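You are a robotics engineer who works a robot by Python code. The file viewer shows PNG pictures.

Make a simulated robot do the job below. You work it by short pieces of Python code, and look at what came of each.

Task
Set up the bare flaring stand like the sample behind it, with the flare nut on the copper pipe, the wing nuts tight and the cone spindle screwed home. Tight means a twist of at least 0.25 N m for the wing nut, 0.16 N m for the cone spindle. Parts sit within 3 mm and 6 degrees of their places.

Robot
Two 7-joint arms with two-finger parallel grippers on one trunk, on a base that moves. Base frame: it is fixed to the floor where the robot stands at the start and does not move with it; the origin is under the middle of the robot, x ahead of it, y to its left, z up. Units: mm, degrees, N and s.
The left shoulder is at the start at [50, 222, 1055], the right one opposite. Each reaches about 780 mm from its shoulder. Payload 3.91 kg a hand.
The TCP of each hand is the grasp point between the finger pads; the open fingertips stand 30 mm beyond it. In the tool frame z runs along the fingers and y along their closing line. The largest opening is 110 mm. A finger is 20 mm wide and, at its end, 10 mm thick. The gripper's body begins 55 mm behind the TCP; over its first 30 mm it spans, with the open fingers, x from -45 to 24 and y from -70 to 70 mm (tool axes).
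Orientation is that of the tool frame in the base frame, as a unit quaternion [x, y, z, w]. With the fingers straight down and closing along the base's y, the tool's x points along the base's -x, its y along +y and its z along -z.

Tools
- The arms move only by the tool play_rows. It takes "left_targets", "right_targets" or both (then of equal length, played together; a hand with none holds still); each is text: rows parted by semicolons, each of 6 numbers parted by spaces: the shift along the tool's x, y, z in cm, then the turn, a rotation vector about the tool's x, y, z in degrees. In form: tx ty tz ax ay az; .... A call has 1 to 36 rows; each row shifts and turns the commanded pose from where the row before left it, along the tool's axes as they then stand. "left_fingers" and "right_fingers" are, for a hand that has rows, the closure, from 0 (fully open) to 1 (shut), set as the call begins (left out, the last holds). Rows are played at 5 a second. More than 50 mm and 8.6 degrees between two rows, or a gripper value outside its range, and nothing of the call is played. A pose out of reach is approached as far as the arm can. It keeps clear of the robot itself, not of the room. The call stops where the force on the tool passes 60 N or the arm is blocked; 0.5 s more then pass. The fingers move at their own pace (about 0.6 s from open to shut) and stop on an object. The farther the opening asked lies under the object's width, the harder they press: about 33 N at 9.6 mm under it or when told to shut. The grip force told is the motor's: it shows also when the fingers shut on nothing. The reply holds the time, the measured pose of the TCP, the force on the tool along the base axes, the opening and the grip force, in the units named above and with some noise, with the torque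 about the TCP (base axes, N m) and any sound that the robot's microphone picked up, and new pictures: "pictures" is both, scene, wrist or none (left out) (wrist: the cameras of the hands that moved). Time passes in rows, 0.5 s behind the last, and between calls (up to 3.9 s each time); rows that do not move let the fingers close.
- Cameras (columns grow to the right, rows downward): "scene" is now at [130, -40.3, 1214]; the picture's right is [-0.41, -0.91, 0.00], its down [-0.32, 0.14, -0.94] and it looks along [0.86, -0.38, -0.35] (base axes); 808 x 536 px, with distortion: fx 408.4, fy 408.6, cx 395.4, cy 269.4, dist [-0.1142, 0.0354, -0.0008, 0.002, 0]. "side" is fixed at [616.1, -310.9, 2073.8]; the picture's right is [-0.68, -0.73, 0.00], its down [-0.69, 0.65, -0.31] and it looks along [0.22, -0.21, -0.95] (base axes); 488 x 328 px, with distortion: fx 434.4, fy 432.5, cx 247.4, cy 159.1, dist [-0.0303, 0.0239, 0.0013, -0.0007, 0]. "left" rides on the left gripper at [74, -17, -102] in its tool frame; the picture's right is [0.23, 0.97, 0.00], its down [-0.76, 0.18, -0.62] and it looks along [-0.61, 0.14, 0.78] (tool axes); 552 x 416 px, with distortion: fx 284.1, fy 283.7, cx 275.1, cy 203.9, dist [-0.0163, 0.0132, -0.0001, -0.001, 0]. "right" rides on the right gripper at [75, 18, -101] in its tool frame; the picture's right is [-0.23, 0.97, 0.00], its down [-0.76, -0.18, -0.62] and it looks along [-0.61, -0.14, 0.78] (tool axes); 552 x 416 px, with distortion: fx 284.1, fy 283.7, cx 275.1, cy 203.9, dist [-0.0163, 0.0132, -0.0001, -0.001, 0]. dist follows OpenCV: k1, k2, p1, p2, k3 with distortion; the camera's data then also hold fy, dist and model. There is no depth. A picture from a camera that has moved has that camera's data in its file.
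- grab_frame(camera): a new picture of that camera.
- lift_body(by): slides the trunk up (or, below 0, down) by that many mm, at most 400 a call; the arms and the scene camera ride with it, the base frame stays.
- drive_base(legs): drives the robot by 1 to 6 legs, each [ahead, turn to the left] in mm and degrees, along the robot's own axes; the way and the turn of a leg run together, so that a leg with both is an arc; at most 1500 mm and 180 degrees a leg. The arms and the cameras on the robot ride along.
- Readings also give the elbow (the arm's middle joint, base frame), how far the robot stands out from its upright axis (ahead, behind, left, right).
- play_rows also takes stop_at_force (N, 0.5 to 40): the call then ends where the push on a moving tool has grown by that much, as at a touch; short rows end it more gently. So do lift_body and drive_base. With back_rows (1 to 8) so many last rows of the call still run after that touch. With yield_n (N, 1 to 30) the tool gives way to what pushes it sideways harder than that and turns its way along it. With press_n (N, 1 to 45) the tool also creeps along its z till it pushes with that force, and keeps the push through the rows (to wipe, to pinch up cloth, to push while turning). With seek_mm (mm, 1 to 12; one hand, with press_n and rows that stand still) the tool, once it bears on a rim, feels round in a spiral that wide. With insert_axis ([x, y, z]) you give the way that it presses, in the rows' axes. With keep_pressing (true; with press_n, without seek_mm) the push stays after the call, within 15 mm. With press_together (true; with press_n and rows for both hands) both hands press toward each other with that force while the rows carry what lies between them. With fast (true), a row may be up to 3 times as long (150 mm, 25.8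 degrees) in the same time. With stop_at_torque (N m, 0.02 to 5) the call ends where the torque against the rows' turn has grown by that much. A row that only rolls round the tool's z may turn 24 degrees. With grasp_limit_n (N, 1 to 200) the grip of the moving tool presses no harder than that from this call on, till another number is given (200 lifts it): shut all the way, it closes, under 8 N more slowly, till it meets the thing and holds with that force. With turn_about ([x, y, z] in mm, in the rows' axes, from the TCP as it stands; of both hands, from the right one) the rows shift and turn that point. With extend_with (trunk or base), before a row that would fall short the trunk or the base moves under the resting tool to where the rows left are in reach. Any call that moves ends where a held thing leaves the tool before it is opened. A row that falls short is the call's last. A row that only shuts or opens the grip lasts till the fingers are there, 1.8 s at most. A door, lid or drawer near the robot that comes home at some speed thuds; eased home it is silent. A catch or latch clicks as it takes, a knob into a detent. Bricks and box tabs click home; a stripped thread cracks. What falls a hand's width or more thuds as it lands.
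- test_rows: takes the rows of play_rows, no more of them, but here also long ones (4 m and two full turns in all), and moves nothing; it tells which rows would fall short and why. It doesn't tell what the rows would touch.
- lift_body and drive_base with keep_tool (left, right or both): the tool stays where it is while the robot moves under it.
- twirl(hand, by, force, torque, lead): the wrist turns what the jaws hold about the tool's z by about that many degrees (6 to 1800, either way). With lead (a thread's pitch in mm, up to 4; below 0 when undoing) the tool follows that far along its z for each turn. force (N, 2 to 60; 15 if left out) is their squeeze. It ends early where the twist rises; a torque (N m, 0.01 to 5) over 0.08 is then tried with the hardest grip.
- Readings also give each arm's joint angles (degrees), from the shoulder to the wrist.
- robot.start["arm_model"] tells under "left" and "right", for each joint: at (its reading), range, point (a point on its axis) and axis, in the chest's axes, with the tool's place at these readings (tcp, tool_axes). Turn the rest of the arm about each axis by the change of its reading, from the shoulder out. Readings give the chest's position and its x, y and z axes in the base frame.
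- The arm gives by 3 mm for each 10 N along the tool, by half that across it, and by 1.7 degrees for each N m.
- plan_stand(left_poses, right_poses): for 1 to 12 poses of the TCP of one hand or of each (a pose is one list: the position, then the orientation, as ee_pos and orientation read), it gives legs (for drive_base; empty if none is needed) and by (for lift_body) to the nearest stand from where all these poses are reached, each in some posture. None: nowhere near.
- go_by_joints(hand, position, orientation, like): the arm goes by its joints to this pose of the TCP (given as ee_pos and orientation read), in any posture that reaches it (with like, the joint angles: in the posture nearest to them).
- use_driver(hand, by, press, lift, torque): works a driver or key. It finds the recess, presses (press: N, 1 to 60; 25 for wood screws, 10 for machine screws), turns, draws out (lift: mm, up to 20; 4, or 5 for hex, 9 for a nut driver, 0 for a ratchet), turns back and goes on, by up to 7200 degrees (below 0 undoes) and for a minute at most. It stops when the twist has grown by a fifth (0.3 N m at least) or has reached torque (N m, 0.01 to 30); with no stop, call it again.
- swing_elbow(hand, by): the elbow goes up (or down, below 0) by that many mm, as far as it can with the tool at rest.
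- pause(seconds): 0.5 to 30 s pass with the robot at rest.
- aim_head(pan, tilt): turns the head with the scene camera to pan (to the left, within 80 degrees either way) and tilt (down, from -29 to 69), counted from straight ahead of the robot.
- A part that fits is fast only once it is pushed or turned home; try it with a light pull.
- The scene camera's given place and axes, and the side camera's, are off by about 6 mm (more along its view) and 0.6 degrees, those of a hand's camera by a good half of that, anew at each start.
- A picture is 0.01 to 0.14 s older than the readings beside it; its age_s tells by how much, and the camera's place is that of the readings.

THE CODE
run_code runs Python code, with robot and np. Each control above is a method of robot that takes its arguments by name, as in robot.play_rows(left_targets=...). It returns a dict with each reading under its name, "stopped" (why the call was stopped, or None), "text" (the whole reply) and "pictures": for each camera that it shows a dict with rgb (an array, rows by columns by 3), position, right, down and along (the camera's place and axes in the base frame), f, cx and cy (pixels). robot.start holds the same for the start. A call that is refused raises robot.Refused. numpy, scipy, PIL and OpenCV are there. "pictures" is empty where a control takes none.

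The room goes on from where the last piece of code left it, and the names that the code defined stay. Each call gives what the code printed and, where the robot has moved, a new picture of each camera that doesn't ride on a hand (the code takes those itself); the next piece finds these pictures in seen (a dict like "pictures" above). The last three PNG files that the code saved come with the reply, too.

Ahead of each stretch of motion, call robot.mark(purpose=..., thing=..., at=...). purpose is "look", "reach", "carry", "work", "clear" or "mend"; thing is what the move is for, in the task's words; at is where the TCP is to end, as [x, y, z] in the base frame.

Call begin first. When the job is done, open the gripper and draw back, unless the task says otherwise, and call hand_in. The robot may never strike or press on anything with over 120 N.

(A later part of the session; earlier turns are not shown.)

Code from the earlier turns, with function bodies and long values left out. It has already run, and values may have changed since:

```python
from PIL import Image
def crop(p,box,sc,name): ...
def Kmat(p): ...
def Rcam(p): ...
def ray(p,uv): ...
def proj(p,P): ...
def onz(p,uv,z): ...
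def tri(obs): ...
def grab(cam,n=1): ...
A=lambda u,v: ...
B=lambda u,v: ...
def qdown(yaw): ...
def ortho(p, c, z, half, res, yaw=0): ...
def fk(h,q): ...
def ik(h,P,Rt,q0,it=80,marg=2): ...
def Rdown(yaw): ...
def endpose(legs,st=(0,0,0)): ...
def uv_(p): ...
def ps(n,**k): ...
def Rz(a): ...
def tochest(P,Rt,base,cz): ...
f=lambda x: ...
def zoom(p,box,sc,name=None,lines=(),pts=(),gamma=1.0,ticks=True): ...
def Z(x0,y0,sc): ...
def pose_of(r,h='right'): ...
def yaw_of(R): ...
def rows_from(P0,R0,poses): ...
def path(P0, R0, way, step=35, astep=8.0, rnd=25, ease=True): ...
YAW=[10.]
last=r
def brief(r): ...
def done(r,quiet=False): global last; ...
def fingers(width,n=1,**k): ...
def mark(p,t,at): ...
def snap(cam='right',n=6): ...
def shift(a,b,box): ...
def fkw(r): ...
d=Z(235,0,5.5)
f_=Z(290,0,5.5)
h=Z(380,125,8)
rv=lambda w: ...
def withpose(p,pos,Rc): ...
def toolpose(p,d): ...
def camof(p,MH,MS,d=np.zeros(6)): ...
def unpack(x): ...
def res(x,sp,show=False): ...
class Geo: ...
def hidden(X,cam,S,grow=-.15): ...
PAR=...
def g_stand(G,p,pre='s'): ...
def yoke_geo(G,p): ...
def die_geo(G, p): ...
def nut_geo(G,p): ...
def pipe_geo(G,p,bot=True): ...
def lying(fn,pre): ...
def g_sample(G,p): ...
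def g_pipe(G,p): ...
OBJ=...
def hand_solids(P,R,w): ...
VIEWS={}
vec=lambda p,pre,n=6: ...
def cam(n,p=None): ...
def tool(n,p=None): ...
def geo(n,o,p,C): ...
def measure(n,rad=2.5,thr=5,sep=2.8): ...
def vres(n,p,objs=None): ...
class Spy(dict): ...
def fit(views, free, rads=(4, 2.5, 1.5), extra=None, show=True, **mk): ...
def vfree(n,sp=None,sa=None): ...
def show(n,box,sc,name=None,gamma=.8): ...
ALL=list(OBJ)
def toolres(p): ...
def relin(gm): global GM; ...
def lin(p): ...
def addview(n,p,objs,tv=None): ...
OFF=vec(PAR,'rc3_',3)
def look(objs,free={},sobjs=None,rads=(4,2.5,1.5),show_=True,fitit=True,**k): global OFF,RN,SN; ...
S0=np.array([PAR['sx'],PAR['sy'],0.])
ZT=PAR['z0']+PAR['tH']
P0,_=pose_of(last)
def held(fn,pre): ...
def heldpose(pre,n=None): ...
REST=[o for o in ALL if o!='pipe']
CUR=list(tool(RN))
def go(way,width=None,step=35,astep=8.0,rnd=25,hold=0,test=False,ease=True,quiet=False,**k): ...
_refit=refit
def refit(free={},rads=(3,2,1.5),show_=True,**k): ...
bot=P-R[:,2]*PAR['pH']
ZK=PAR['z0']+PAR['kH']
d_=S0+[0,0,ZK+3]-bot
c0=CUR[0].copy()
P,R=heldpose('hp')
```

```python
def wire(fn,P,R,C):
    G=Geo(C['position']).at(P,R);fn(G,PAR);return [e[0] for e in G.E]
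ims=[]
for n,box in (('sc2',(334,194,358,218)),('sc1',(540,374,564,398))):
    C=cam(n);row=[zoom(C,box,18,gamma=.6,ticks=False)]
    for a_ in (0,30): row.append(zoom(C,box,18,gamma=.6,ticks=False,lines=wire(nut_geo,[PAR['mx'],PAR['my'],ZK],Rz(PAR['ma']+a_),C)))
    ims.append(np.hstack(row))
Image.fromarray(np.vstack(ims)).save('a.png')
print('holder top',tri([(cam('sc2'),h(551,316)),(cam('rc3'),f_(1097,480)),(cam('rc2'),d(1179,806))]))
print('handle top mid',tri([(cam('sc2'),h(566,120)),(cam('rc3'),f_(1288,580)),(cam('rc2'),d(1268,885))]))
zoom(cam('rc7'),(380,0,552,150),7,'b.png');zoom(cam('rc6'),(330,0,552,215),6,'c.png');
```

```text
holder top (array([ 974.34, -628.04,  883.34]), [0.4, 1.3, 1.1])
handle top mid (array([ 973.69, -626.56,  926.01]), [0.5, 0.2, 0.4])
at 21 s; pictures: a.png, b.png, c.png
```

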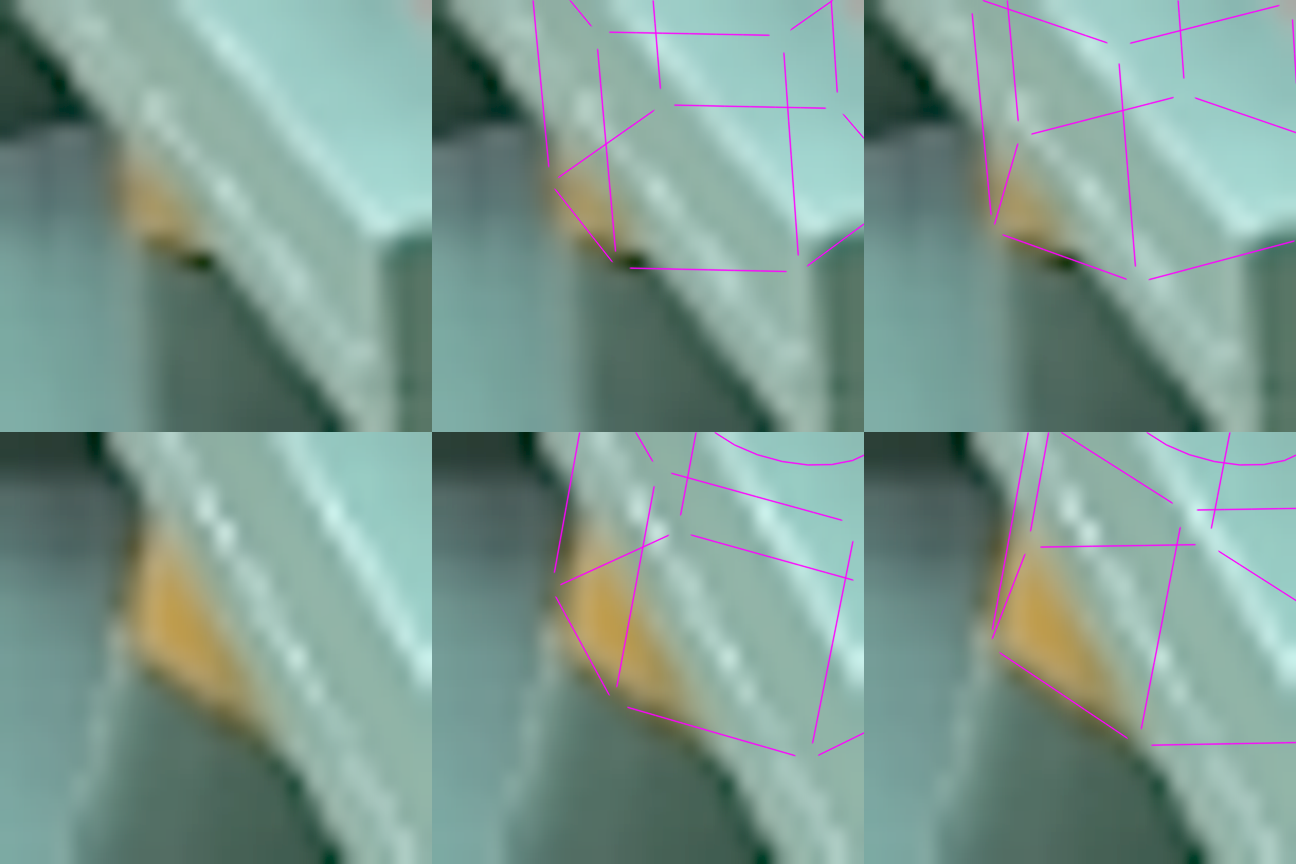

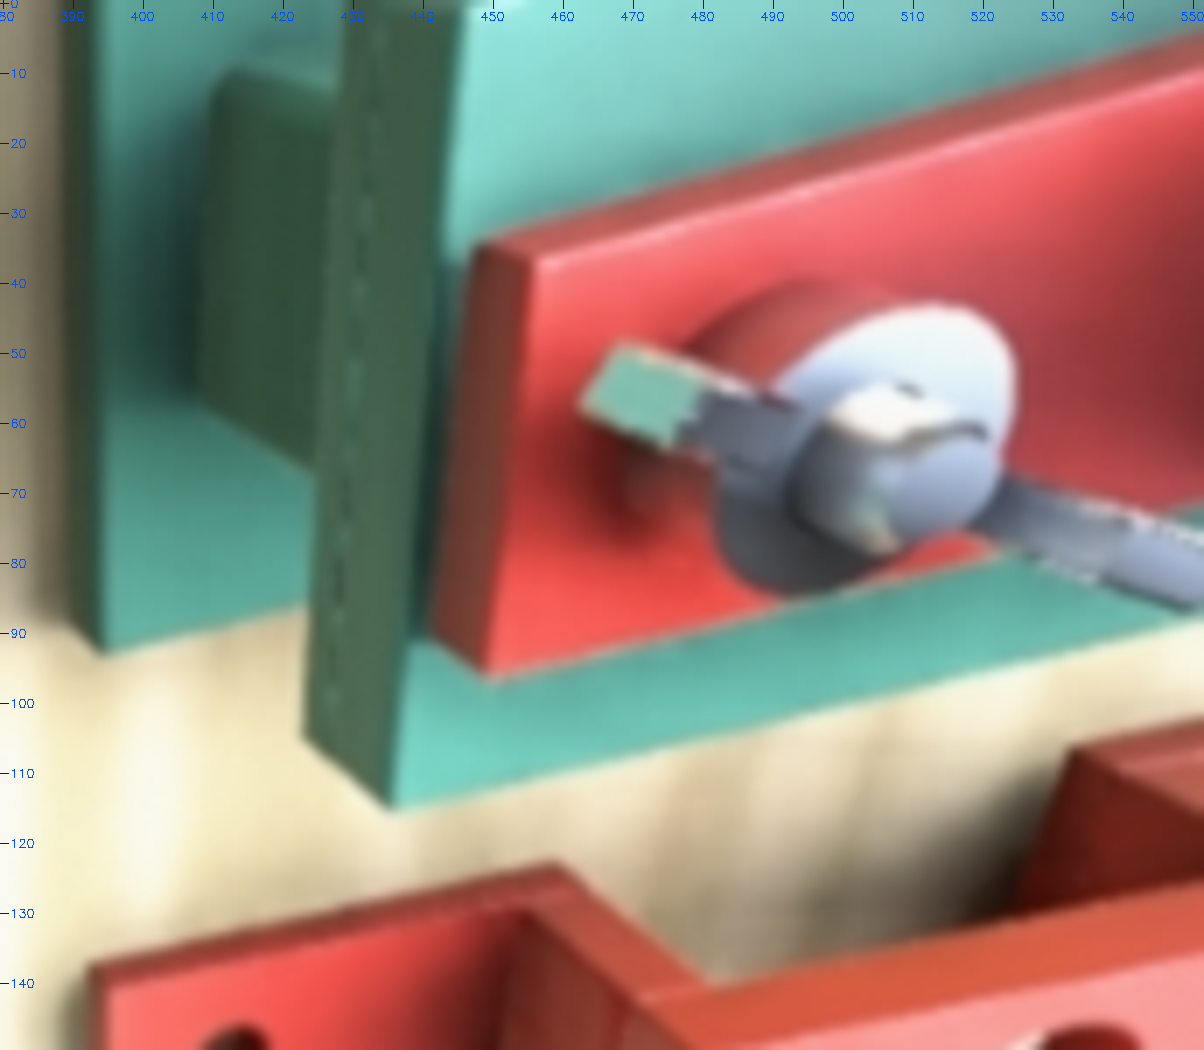

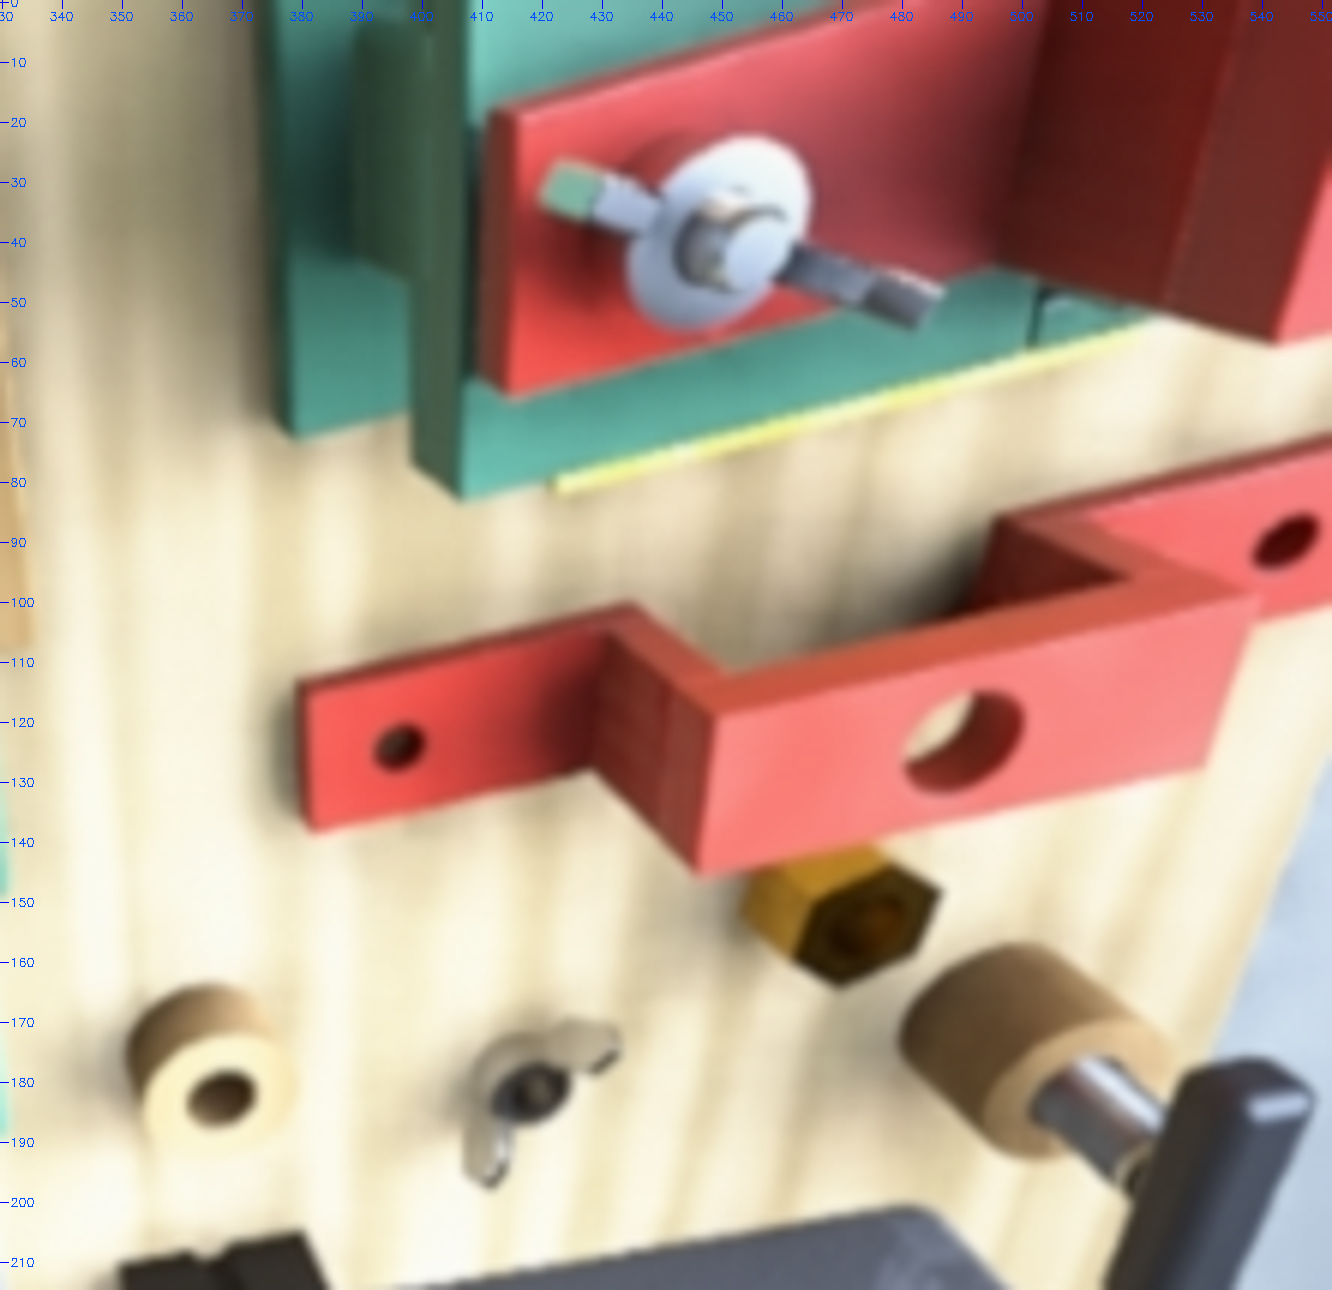

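```python
mark('clear','copper pipe',CUR[0]+[0,0,30])
fingers(18,quiet=True) if False else fingers(18)
c0=CUR[0].copy()
go([(c0+[0,0,28],None)],step=15,quiet=True)
N0=np.array([PAR['nx'],PAR['ny'],PAR['z0']+PAR['nH']-11.5+30])
mark('reach','flare nut',N0)
go([(c0+[0,0,65],None),([N0[0],N0[1],1000],-54.4),([N0[0],N0[1],942],None)],width=33,rnd=35)
def g_pipe2(G,p):
    b=np.array([p['sx'],p['sy'],p['z0']+12]);t=np.array([p['qx'],p['qy'],p['pH']]);R=rv(np.degrees([-t[1]/t[2],t[0]/t[2],0]));pipe_geo(G.at(b+t,R),p,False)
OBJ['pipe2']=g_pipe2;PAR.update(qx=0.,qy=0.)
REST=[o for o in ALL if o!='pipe']+['pipe2']
look(REST)
print('nut in tool',CUR[1].T@(N0-CUR[0]))
show(RN,(0,0,552,260),2.8,'a.png');show(SN,(340,90,530,310),5,'b.png');
```

```text
t 22.0 P [ 794.  -404.8  964. ] yaw -105.21 tilt [0.04 0.32] F [0.1, 1.3, -0.7] T [-0.02, -0.02, 0.0] w 18.3 gf 0.1 
   q [19.2, 123.9, -13.9, 130.7, -59.9, 75.6, -37.4] chest [459.7, -101.6, 1055.1] stop None
   | right_mean force: [-0.32, 0.11, 0.18]
   | right joints allow a turn about the tool's z of: [220.0, -140.0]
t 25.3 P [ 945.7 -579.3  940.8] yaw -54.41 tilt [0.57 0.1 ] F [0.6, -0.6, -1.2] T [0.01, 0.0, 0.02] w 33.1 gf 0.0 
   q [-20.3, 112.3, 9.2, 76.6, -66.5, 82.8, -124.1] chest [459.6, -101.6, 1055.0] stop None
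   | right joints allow a turn about the tool's z of: [320.0, -50.0]
rc9 off [-0.9   0.46  1.21 -0.01  0.1  -0.04] scene [ 0.07 -0.14  0.01] true TCP [ 944.8  -578.84  942.01] {}
    rc9 {'sample': (21, 0.16), 'yoke': (131, 0.26), 'dR': (16, 0.22), 'b1': (81, 0.1), 'nut': (64, 0.09)}
    sc9 {'stand': (449, 0.12), 'sample': (355, 0.18), 'yoke': (147, 0.09), 'dR': (48, 0.12), 'dL': (72, 0.15), 'b1': (57, 0.06), 'b2': (58, 0.13), 'nut': (7, 0.15), 'pipe2': (10, 0.12)}
    true-expected [-1.55 -0.1   0.01]
nut in tool [-0.64  0.94 50.41]
at 25 s; pictures: scene, side, a.png, b.png
```

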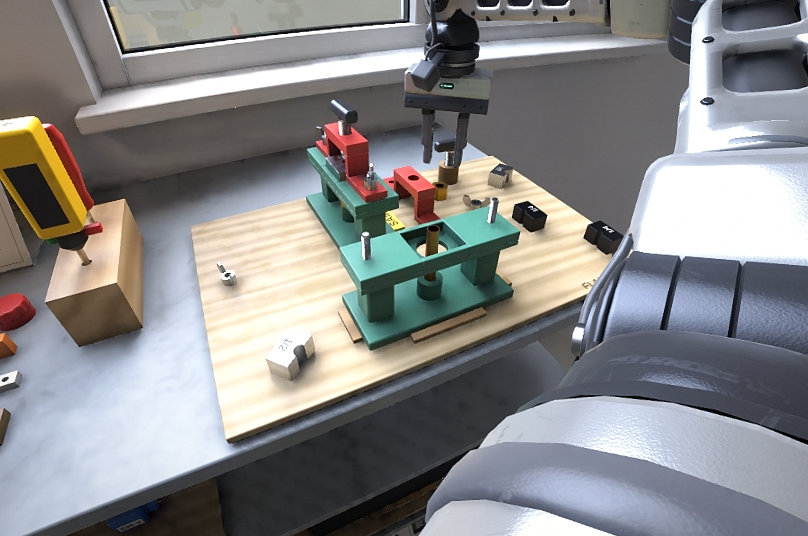

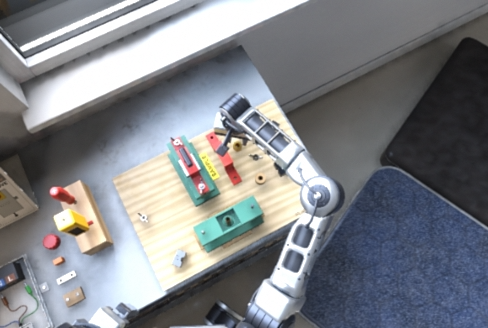

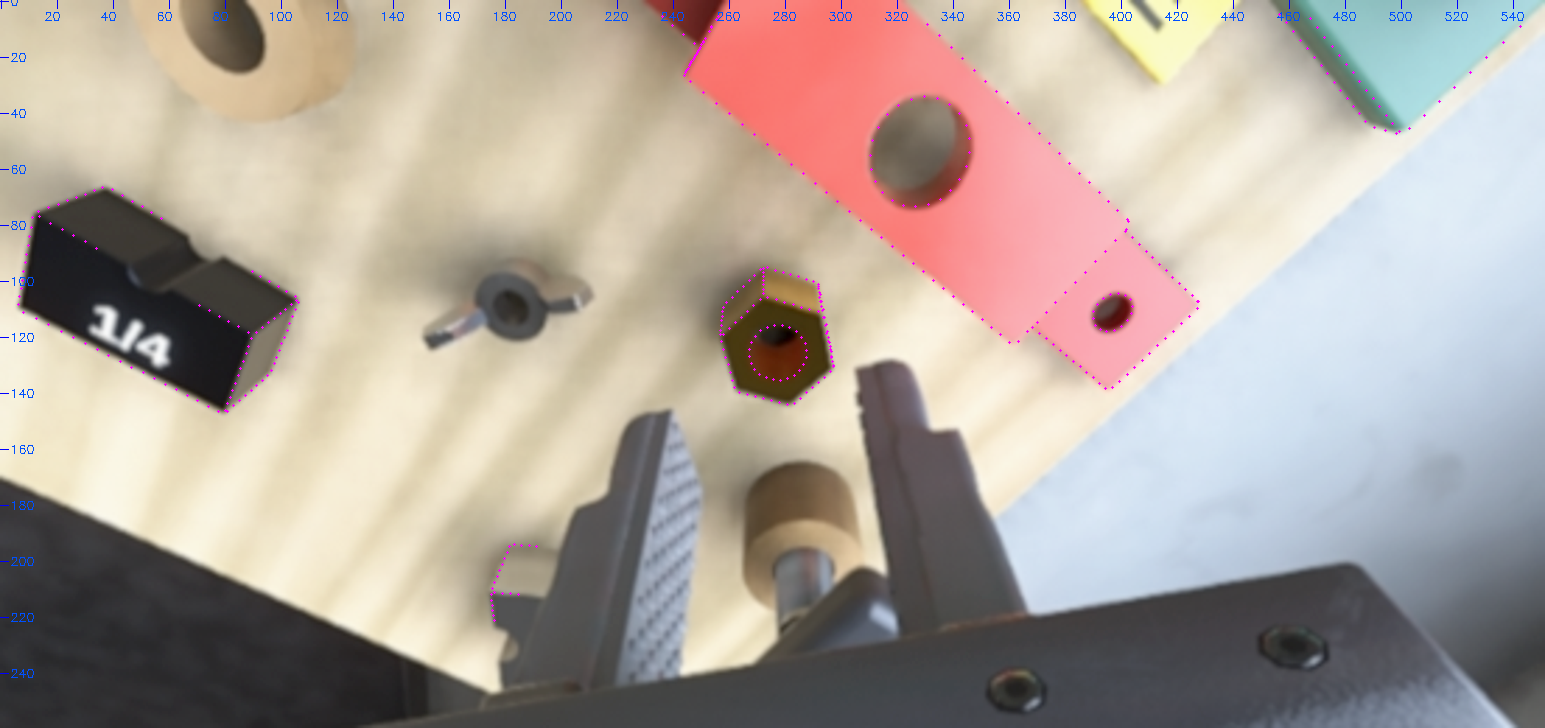

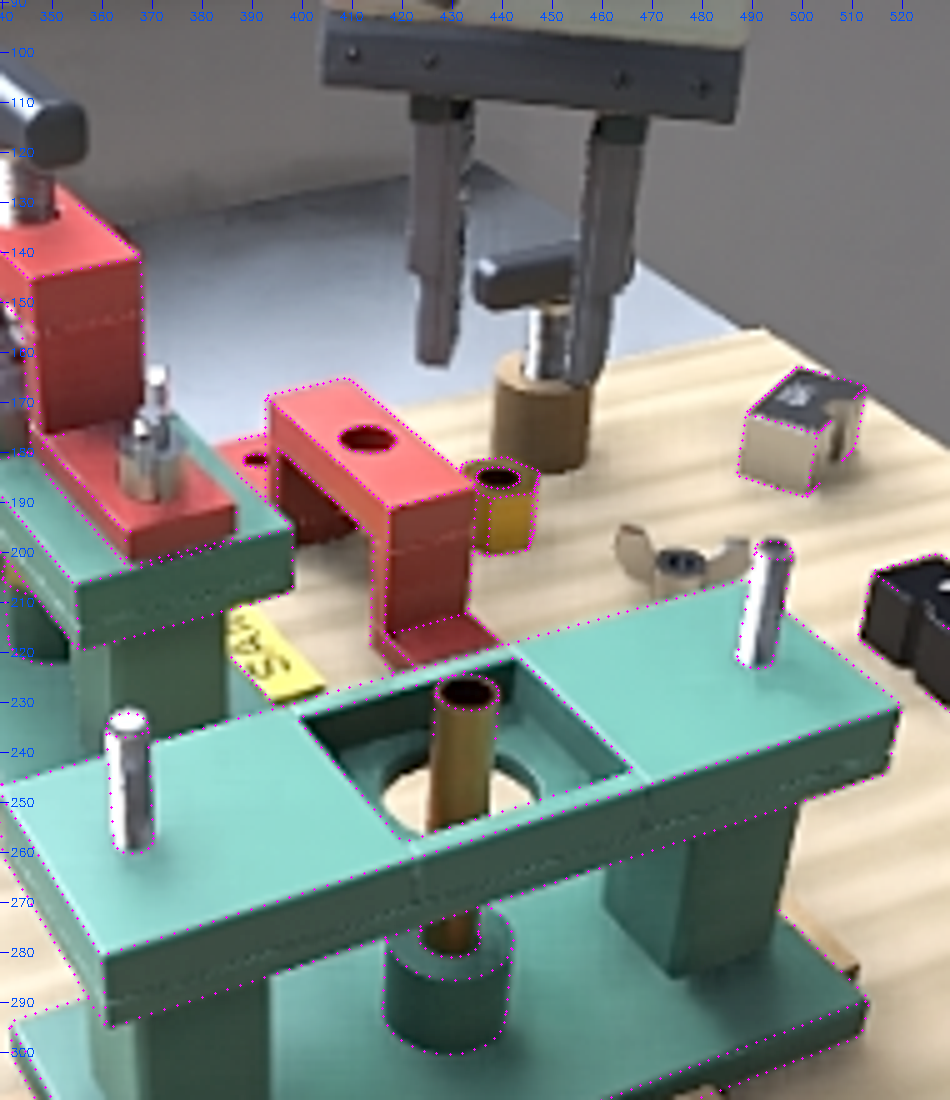

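```python
go([(N0+[0,0,30],-54.4),(N0,None)],step=18)
look(REST);print('nut in tool',CUR[1].T@(N0-CUR[0]))
assert np.linalg.norm(N0-CUR[0])<3
def grip(shift=(0,0,0),n=2,**k):
    t=CUR[1].T@np.array(shift,float)/10;CUR[0]=CUR[0]+shift
    return done(robot.play_rows(right_targets='%.4f %.4f %.4f 0 0 0'%tuple(t)+'; 0 0 0 0 0 0'*(n-1),right_fingers=1.0,**k))
def sethold(pre,P,R):
    t=CUR[1].T@(np.array(P)-CUR[0]);Rr=np.diag([-1.,1,-1])@CUR[1].T@R
    PAR.update({pre+'x':t[0],pre+'y':0.,pre+'z':t[2],pre+'rx':0.,pre+'ry':0.,pre+'a':np.degrees(np.arctan2(Rr[1,0],Rr[0,0]))})
grip(N0-CUR[0])
assert 20<last['right_grip_width']<26
sethold('hn',[PAR['nx'],PAR['ny'],PAR['z0']],Rz(PAR['na']));OBJ['hnut']=held(nut_geo,'hn');REST.remove('nut')
mark('carry','flare nut',S0+[0,0,972])
go([(N0+[0,0,60],None),([N0[0]-10,N0[1]+10,1025],-58),(S0+[0,0,1030],-75.2),(S0+[0,0,1002],None)],step=30,rnd=35,hold=1)
look(REST+['hnut'],dict(hnx=1.,hny=.3,hnz=.7,hna=1.,hnry=1.,qx=1.,qy=1.))
P,R=heldpose('hn');print('nut bottom',P-S0,np.degrees(R[:2,2]))
show(RN,(150,40,400,220),5,'a.png');show(SN,(380,150,490,290),8,'b.png');
```

```text
t 26.5 P [ 947.5 -578.1  890.8] yaw -54.41 tilt [0.16 0.56] F [-0.2, 0.7, -0.2] T [-0.02, 0.01, 0.02] w 33.1 gf 0.1 
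   q [-27.2, 110.7, 9.5, 77.6, -66.8, 76.1, -123.7] chest [459.7, -101.6, 1055.0] stop None
   | right joints allow a turn about the tool's z of: [330.0, -50.0]
rc10 off [-0.63  0.68  0.91 -0.03  0.11 -0.05] scene [ 0.06 -0.1   0.  ] true TCP [ 946.87 -577.42  891.71] {}
    rc10 {'sample': (9, 0.19), 'yoke': (133, 0.22), 'dR': (4, 0.13), 'b1': (48, 0.24), 'nut': (54, 0.07)}
    sc10 {'stand': (450, 0.11), 'sample': (356, 0.19), 'yoke': (147, 0.11), 'dR': (48, 0.12), 'dL': (70, 0.15), 'b1': (57, 0.07), 'b2': (57, 0.13), 'nut': (11, 0.12), 'pipe2': (10, 0.15)}
    true-expected [0.52 1.32 0.1 ]
nut in tool [-0.77 -1.19  0.08]
t 26.9 P [ 948.3 -579.2  890.4] yaw -54.51 tilt [-0.1   0.31] F [-0.5, 1.9, 1.7] T [0.08, 0.03, -0.01] w 23.5 gf 33.6 
   q [-27.5, 110.9, 9.5, 77.3, -66.7, 76.2, -123.9] chest [459.4, -101.2, 1055.0] stop None
   | right joints allow a turn about the tool's z of: [330.0, -50.0]
t 30.4 P [ 795.1 -405.6 1000.1] yaw -75.14 tilt [ 0.02 -0.16] F [-0.4, 0.2, -1.6] T [0.02, 0.03, 0.01] w 23.5 gf 33.2 
   q [23.0, 117.4, -6.8, 127.4, -59.4, 88.8, -64.6] chest [459.7, -101.6, 1055.0] stop None
   | right joints allow a turn about the tool's z of: [250.0, -120.0]
rc11 off [-1.19 -0.12  0.24 -0.12  0.06 -0.  ] scene [ 0.03 -0.1   0.04] true TCP [ 793.91 -405.72 1000.34] {'hnx': -1.15, 'hny': 0.02, 'hnz': 39.52, 'hna': 59.8, 'hnry': -0.38, 'qx': -0.06, 'qy': 0.14}
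    rc11 {'stand': (172, 0.11), 'sample': (221, 0.18), 'yoke': (74, 0.19), 'hnut': (55, 0.09)}
    sc11 {'stand': (428, 0.11), 'sample': (355, 0.19), 'yoke': (31, 0.05), 'dR': (48, 0.14), 'dL': (62, 0.14), 'b1': (61, 0.08), 'b2': (54, 0.13), 'pipe2': (8, 0.07), 'hnut': (25, 0.11)}
    true-expected [ 1.07 -1.42 -1.66]
nut bottom [  1.36  -2.72 960.82] [-0.06  0.65]
at 30 s; pictures: scene, side, a.png, b.png
```

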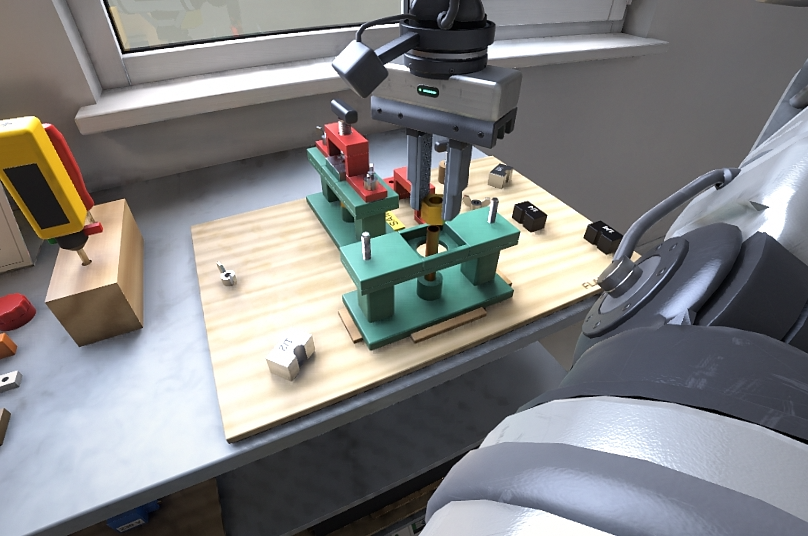

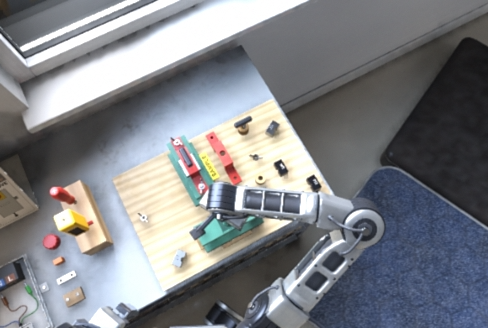

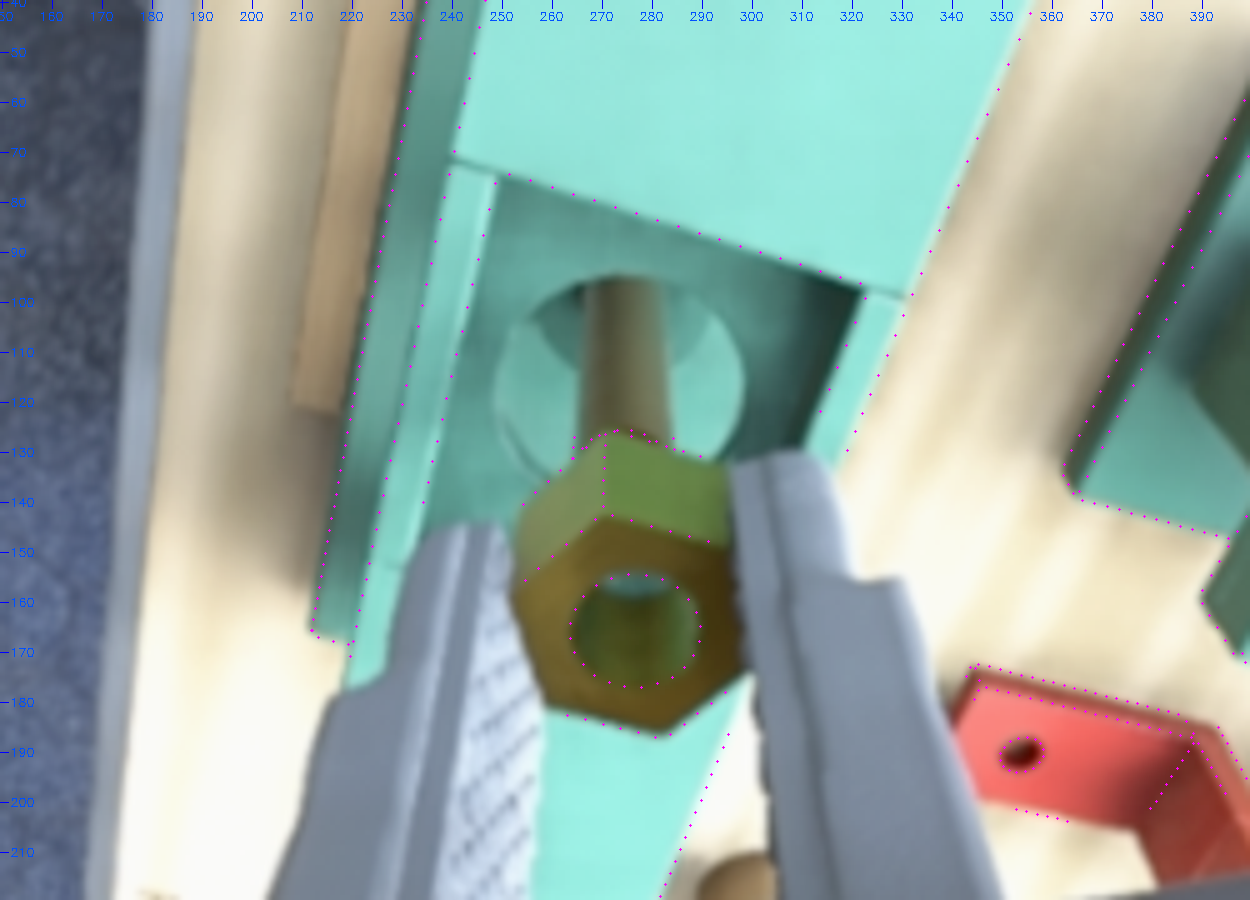

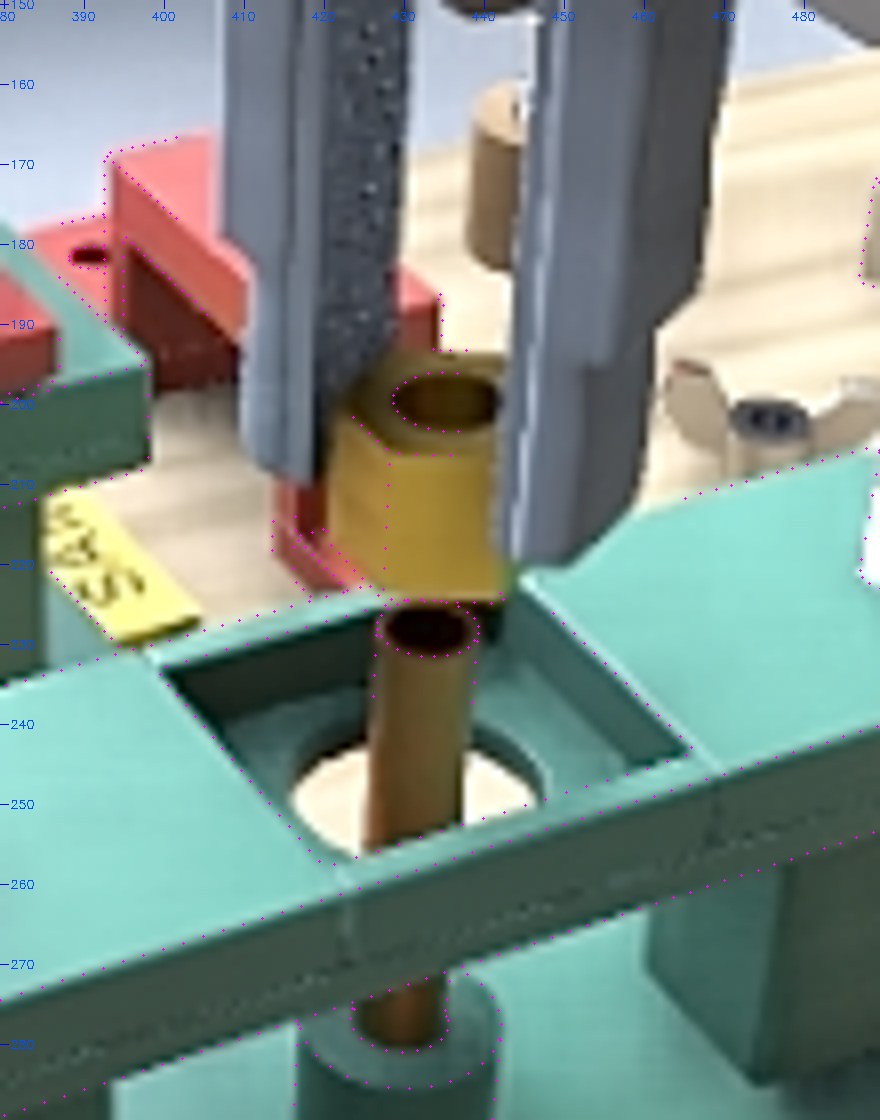

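```python
PT=S0+[PAR['qx'],PAR['qy'],PAR['z0']+12+PAR['pH']]
d_=PT+[0,0,2.5]-heldpose('hn')[0]
go([(CUR[0]+d_,-75.2)],step=5,hold=2)
look(REST+['hnut'])
d_=PT-heldpose('hn')[0];print('to go',d_)
assert np.hypot(*d_[:2])<1.6
c0=CUR[0]+[d_[0],d_[1],0]
go([(c0+[0,0,-1],None),([c0[0],c0[1],970.5],None)],step=2.5,rnd=.5,stop_at_force=4)
look(REST+['hnut'])
P,R=heldpose('hn');print('nut bottom',P-S0,np.degrees(R[:2,2]))
show(RN,(150,40,400,220),5,'a.png');show(SN,(380,150,490,290),8,'b.png');
```

```text
t 31.3 P [ 793.7 -402.3  992. ] yaw -75.21 tilt [-0.25  0.05] F [-0.4, 0.0, -0.7] T [0.0, 0.03, 0.01] w 23.5 gf 32.5 
   q [22.8, 116.8, -7.5, 128.5, -59.9, 87.8, -63.7] chest [459.6, -101.6, 1055.0] stop None
   | right_mean force: [0.09, -0.06, -0.45]
   | right joints allow a turn about the tool's z of: [250.0, -120.0]
rc12 off [-1.65  0.24  0.56  0.04  0.15  0.12] scene [ 0.08 -0.08  0.05] true TCP [ 792.05 -402.06  992.56] {}
    rc12 {'stand': (158, 0.12), 'sample': (202, 0.18), 'yoke': (55, 0.2), 'hnut': (58, 0.07)}
    sc12 {'stand': (420, 0.11), 'sample': (353, 0.18), 'yoke': (23, 0.08), 'dR': (34, 0.19), 'dL': (62, 0.14), 'b1': (61, 0.08), 'b2': (56, 0.15), 'pipe2': (2, 0.06), 'hnut': (31, 0.13)}
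    true-expected [-0.43  0.8  -0.21]
to go [ 0.68 -1.05 -2.28]
t 33.8 P [ 793.1 -406.2  971. ] yaw -75.14 tilt [ 0.57 -0.01] F [-0.3, -0.3, -0.7] T [-0.02, 0.0, 0.02] w 23.5 gf 32.8 
   q [24.5, 115.5, -12.8, 130.7, -63.9, 84.7, -63.2] chest [459.6, -101.5, 1055.0] stop None
   | right joints allow a turn about the tool's z of: [250.0, -110.0]
rc13 off [-0.68  1.72 -0.39  0.09  0.28  0.06] scene [ 0.   -0.01  0.03] true TCP [ 792.42 -404.48  970.61] {}
    rc13 {'stand': (153, 0.16), 'sample': (180, 0.17), 'yoke': (28, 0.21), 'hnut': (48, 0.09)}
    sc13 {'stand': (398, 0.11), 'sample': (334, 0.17), 'yoke': (39, 0.09), 'dL': (62, 0.15), 'b1': (61, 0.08), 'b2': (55, 0.16), 'hnut': (26, 0.09)}
    true-expected [-0.31 -1.36  0.11]
nut bottom [  0.11  -1.22 931.09] [-0.39  0.28]
at 34 s; pictures: scene, side, a.png, b.png
```

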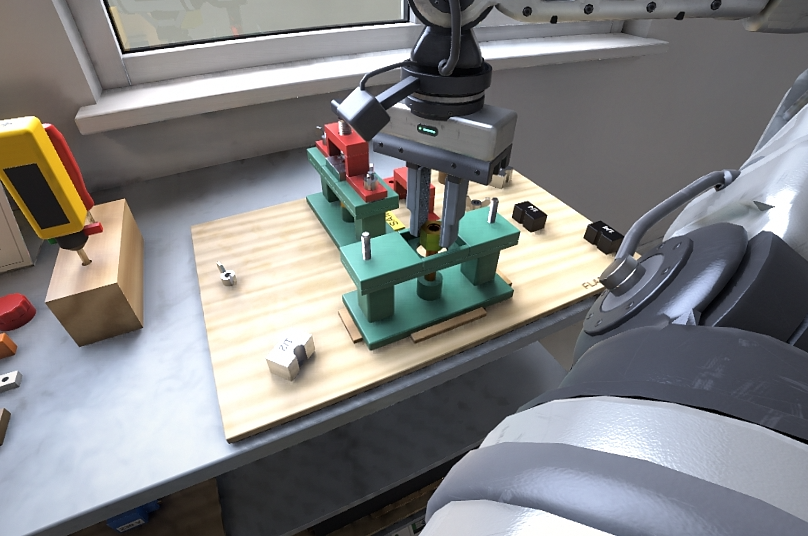

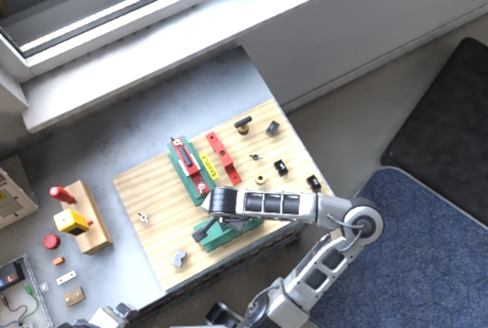

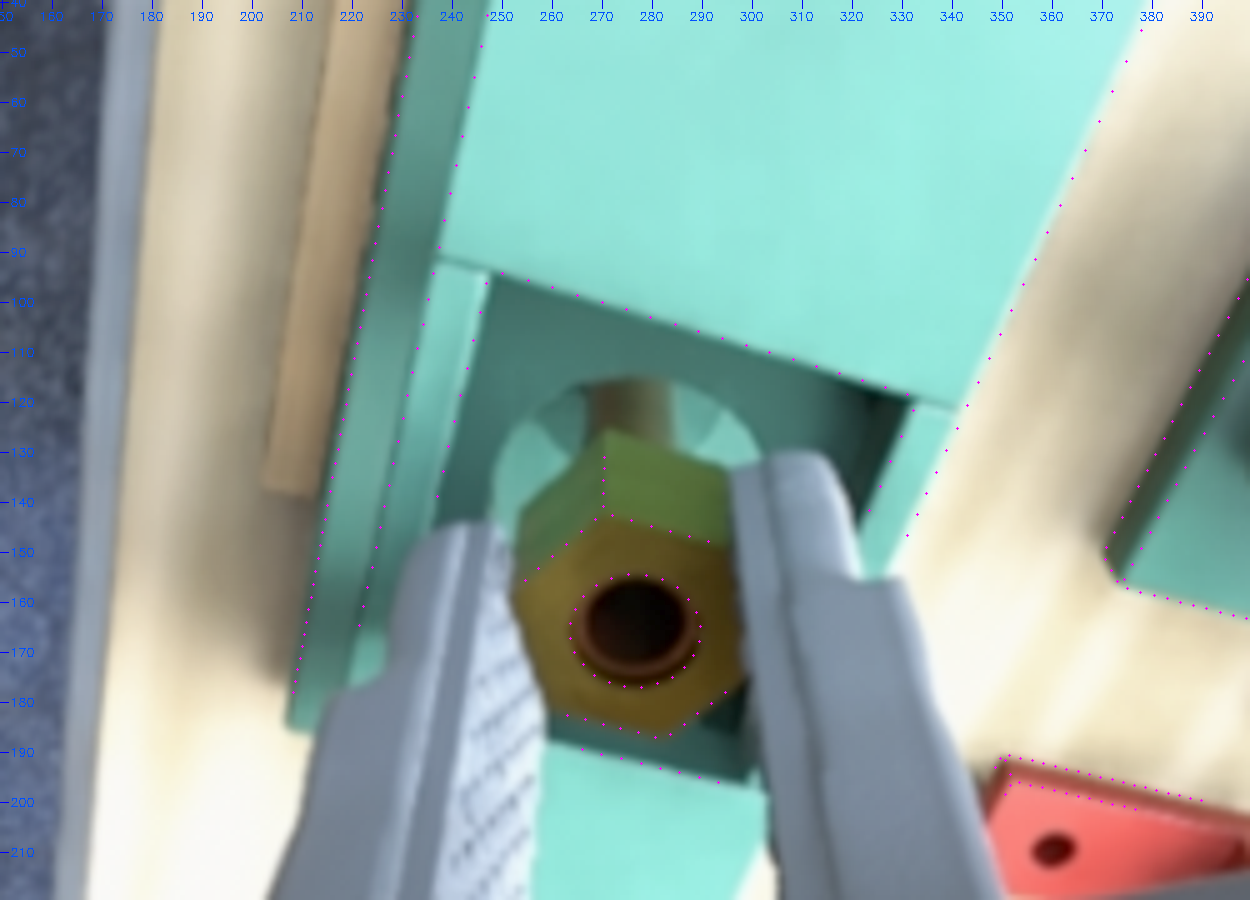

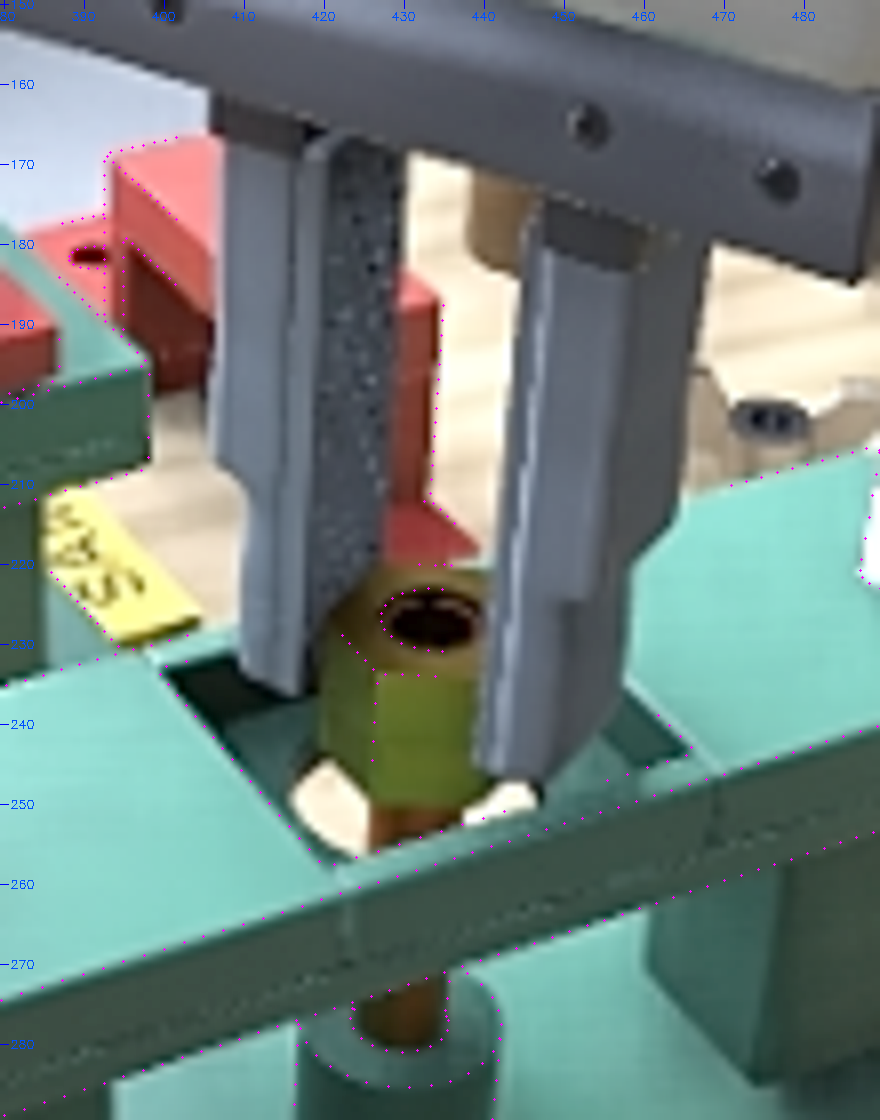

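```python
mark('clear','flare nut',CUR[0]+[0,0,25])
done(robot.play_rows(right_targets='0.08 0 0 0 0 0',right_fingers=1-31/110));CUR[0]=CUR[0]+CUR[1]@[.8,0,0]
c0=CUR[0].copy()
DL=np.array([PAR['dLx'],PAR['dLy'],PAR['z0']+14.2+30]);yl=PAR['dLa']
look(REST,show_=False);a1=zoom(VIEWS[SN],(380,180,490,310),7,gamma=.7)
way=[(c0+[0,0,25],None),(c0+[0,5,60],-85),([DL[0],DL[1],1025],yl),([DL[0],DL[1],945],None)]
go(way+[(DL,None)],test=True)
a2=zoom(VIEWS[RN],(210,70,340,200),7,gamma=.7);Image.fromarray(np.hstack([a1,a2])).save('a.png')
C=cam('sc2');cor=S0+Rz(PAR['sa'])@[-26,-22,0];o,d_=ray(C,Z(325,170,6.5)(765,398));t_=(cor-o)[:2]@d_[:2]/(d_[:2]@d_[:2]);print('pocket floor',o+t_*d_,cor,ZT)
```

```text
t 34.4 P [ 795.  -404.1  970.3] yaw -75.14 tilt [ 0.57 -0.01] F [1.0, -0.8, -0.6] T [-0.03, 0.0, 0.0] w 31.4 gf 0.1 
   q [24.1, 115.4, -12.3, 130.6, -63.9, 84.7, -63.0] chest [459.6, -101.6, 1055.0] stop None
   | right joints allow a turn about the tool's z of: [250.0, -110.0]
15 every row is in reach
pocket floor [ 807.26 -435.15  926.21] [ 807.23 -435.17    0.  ] 938.1321304079958
at 34 s; pictures: scene, side, a.png
```

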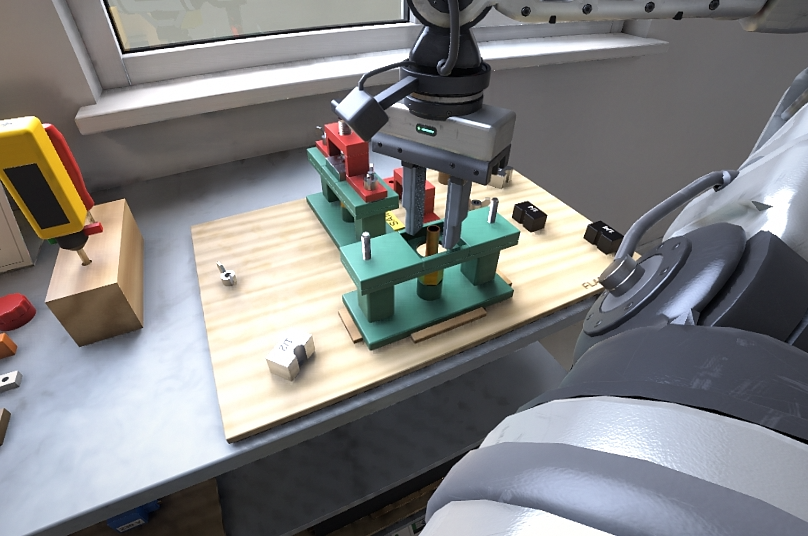

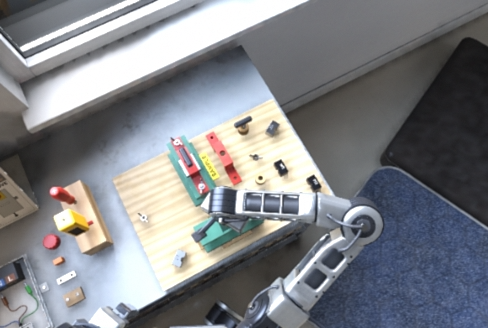

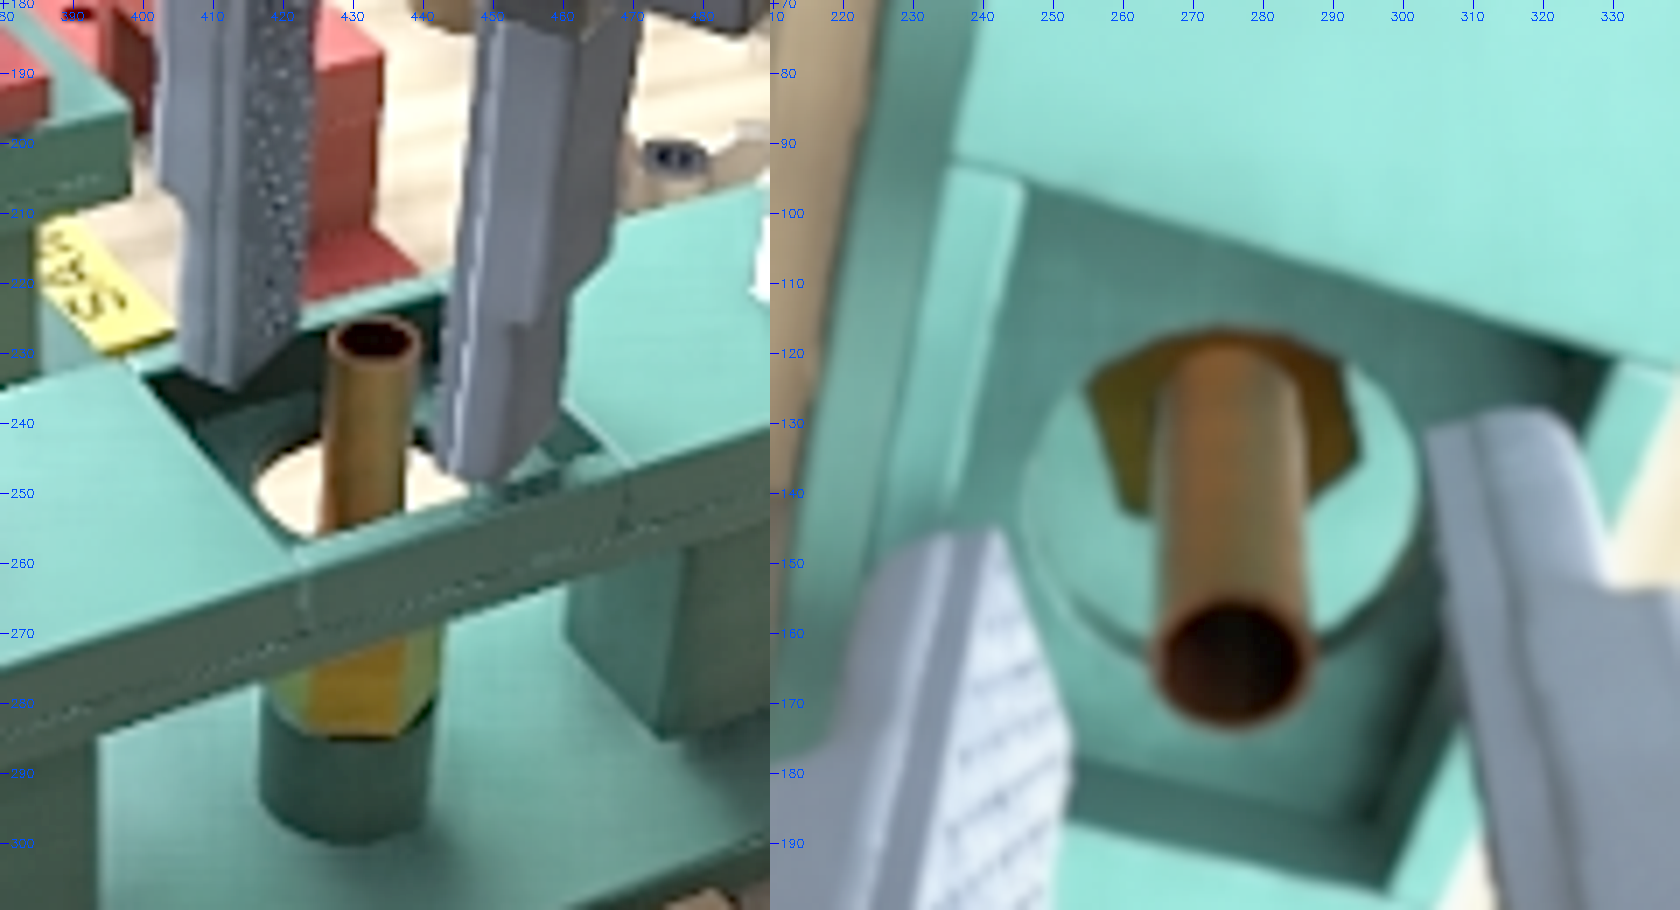

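```python
mark('reach','die half 1/2',DL)
go(way,width=54,rnd=35)
OBJ['nut2']=lambda G,p:nut_geo(G.at([p['sx'],p['sy'],p['z0']+p['kH']],Rz(44.8)),p);REST.append('nut2')
look(REST,dict(dLx=.5,dLy=.5,dLa=1.))
print('die in tool',CUR[1].T@(DL-CUR[0]))
show(RN,(0,0,552,260),2.8,'a.png');show(SN,(130,50,530,400),3.3,'b.png');
```

```text
t 37.7 P [ 817.5 -241.8  944.3] yaw -154.23 tilt [ 0.08 -0.34] F [0.5, 0.4, -0.1] T [0.06, 0.02, 0.03] w 54.2 gf 0.1 
   q [-28.5, 136.1, 36.8, 129.0, -58.4, 66.0, 42.7] chest [459.4, -101.4, 1054.4] stop None
   | right joints allow a turn about the tool's z of: [130.0, -220.0]
rc15 off [-0.64 -0.46 -0.12 -0.2   0.18  0.02] scene [ 0.06 -0.04  0.02] true TCP [ 816.86 -242.26  944.18] {'dLx': 818.28, 'dLy': -242.57, 'dLa': -154.26}
    rc15 {'stand': (63, 0.33), 'sample': (12, 0.14), 'dL': (67, 0.27)}
    sc15 {'stand': (430, 0.11), 'sample': (198, 0.21), 'yoke': (153, 0.1), 'dR': (48, 0.09), 'dL': (63, 0.16), 'b1': (60, 0.07), 'b2': (37, 0.26), 'pipe2': (11, 0.23), 'nut2': (7, 0.11)}
    true-expected [-1.23  0.14 -0.82]
die in tool [ 1.32  0.3  47.18]
at 38 s; pictures: scene, side, a.png, b.png
```

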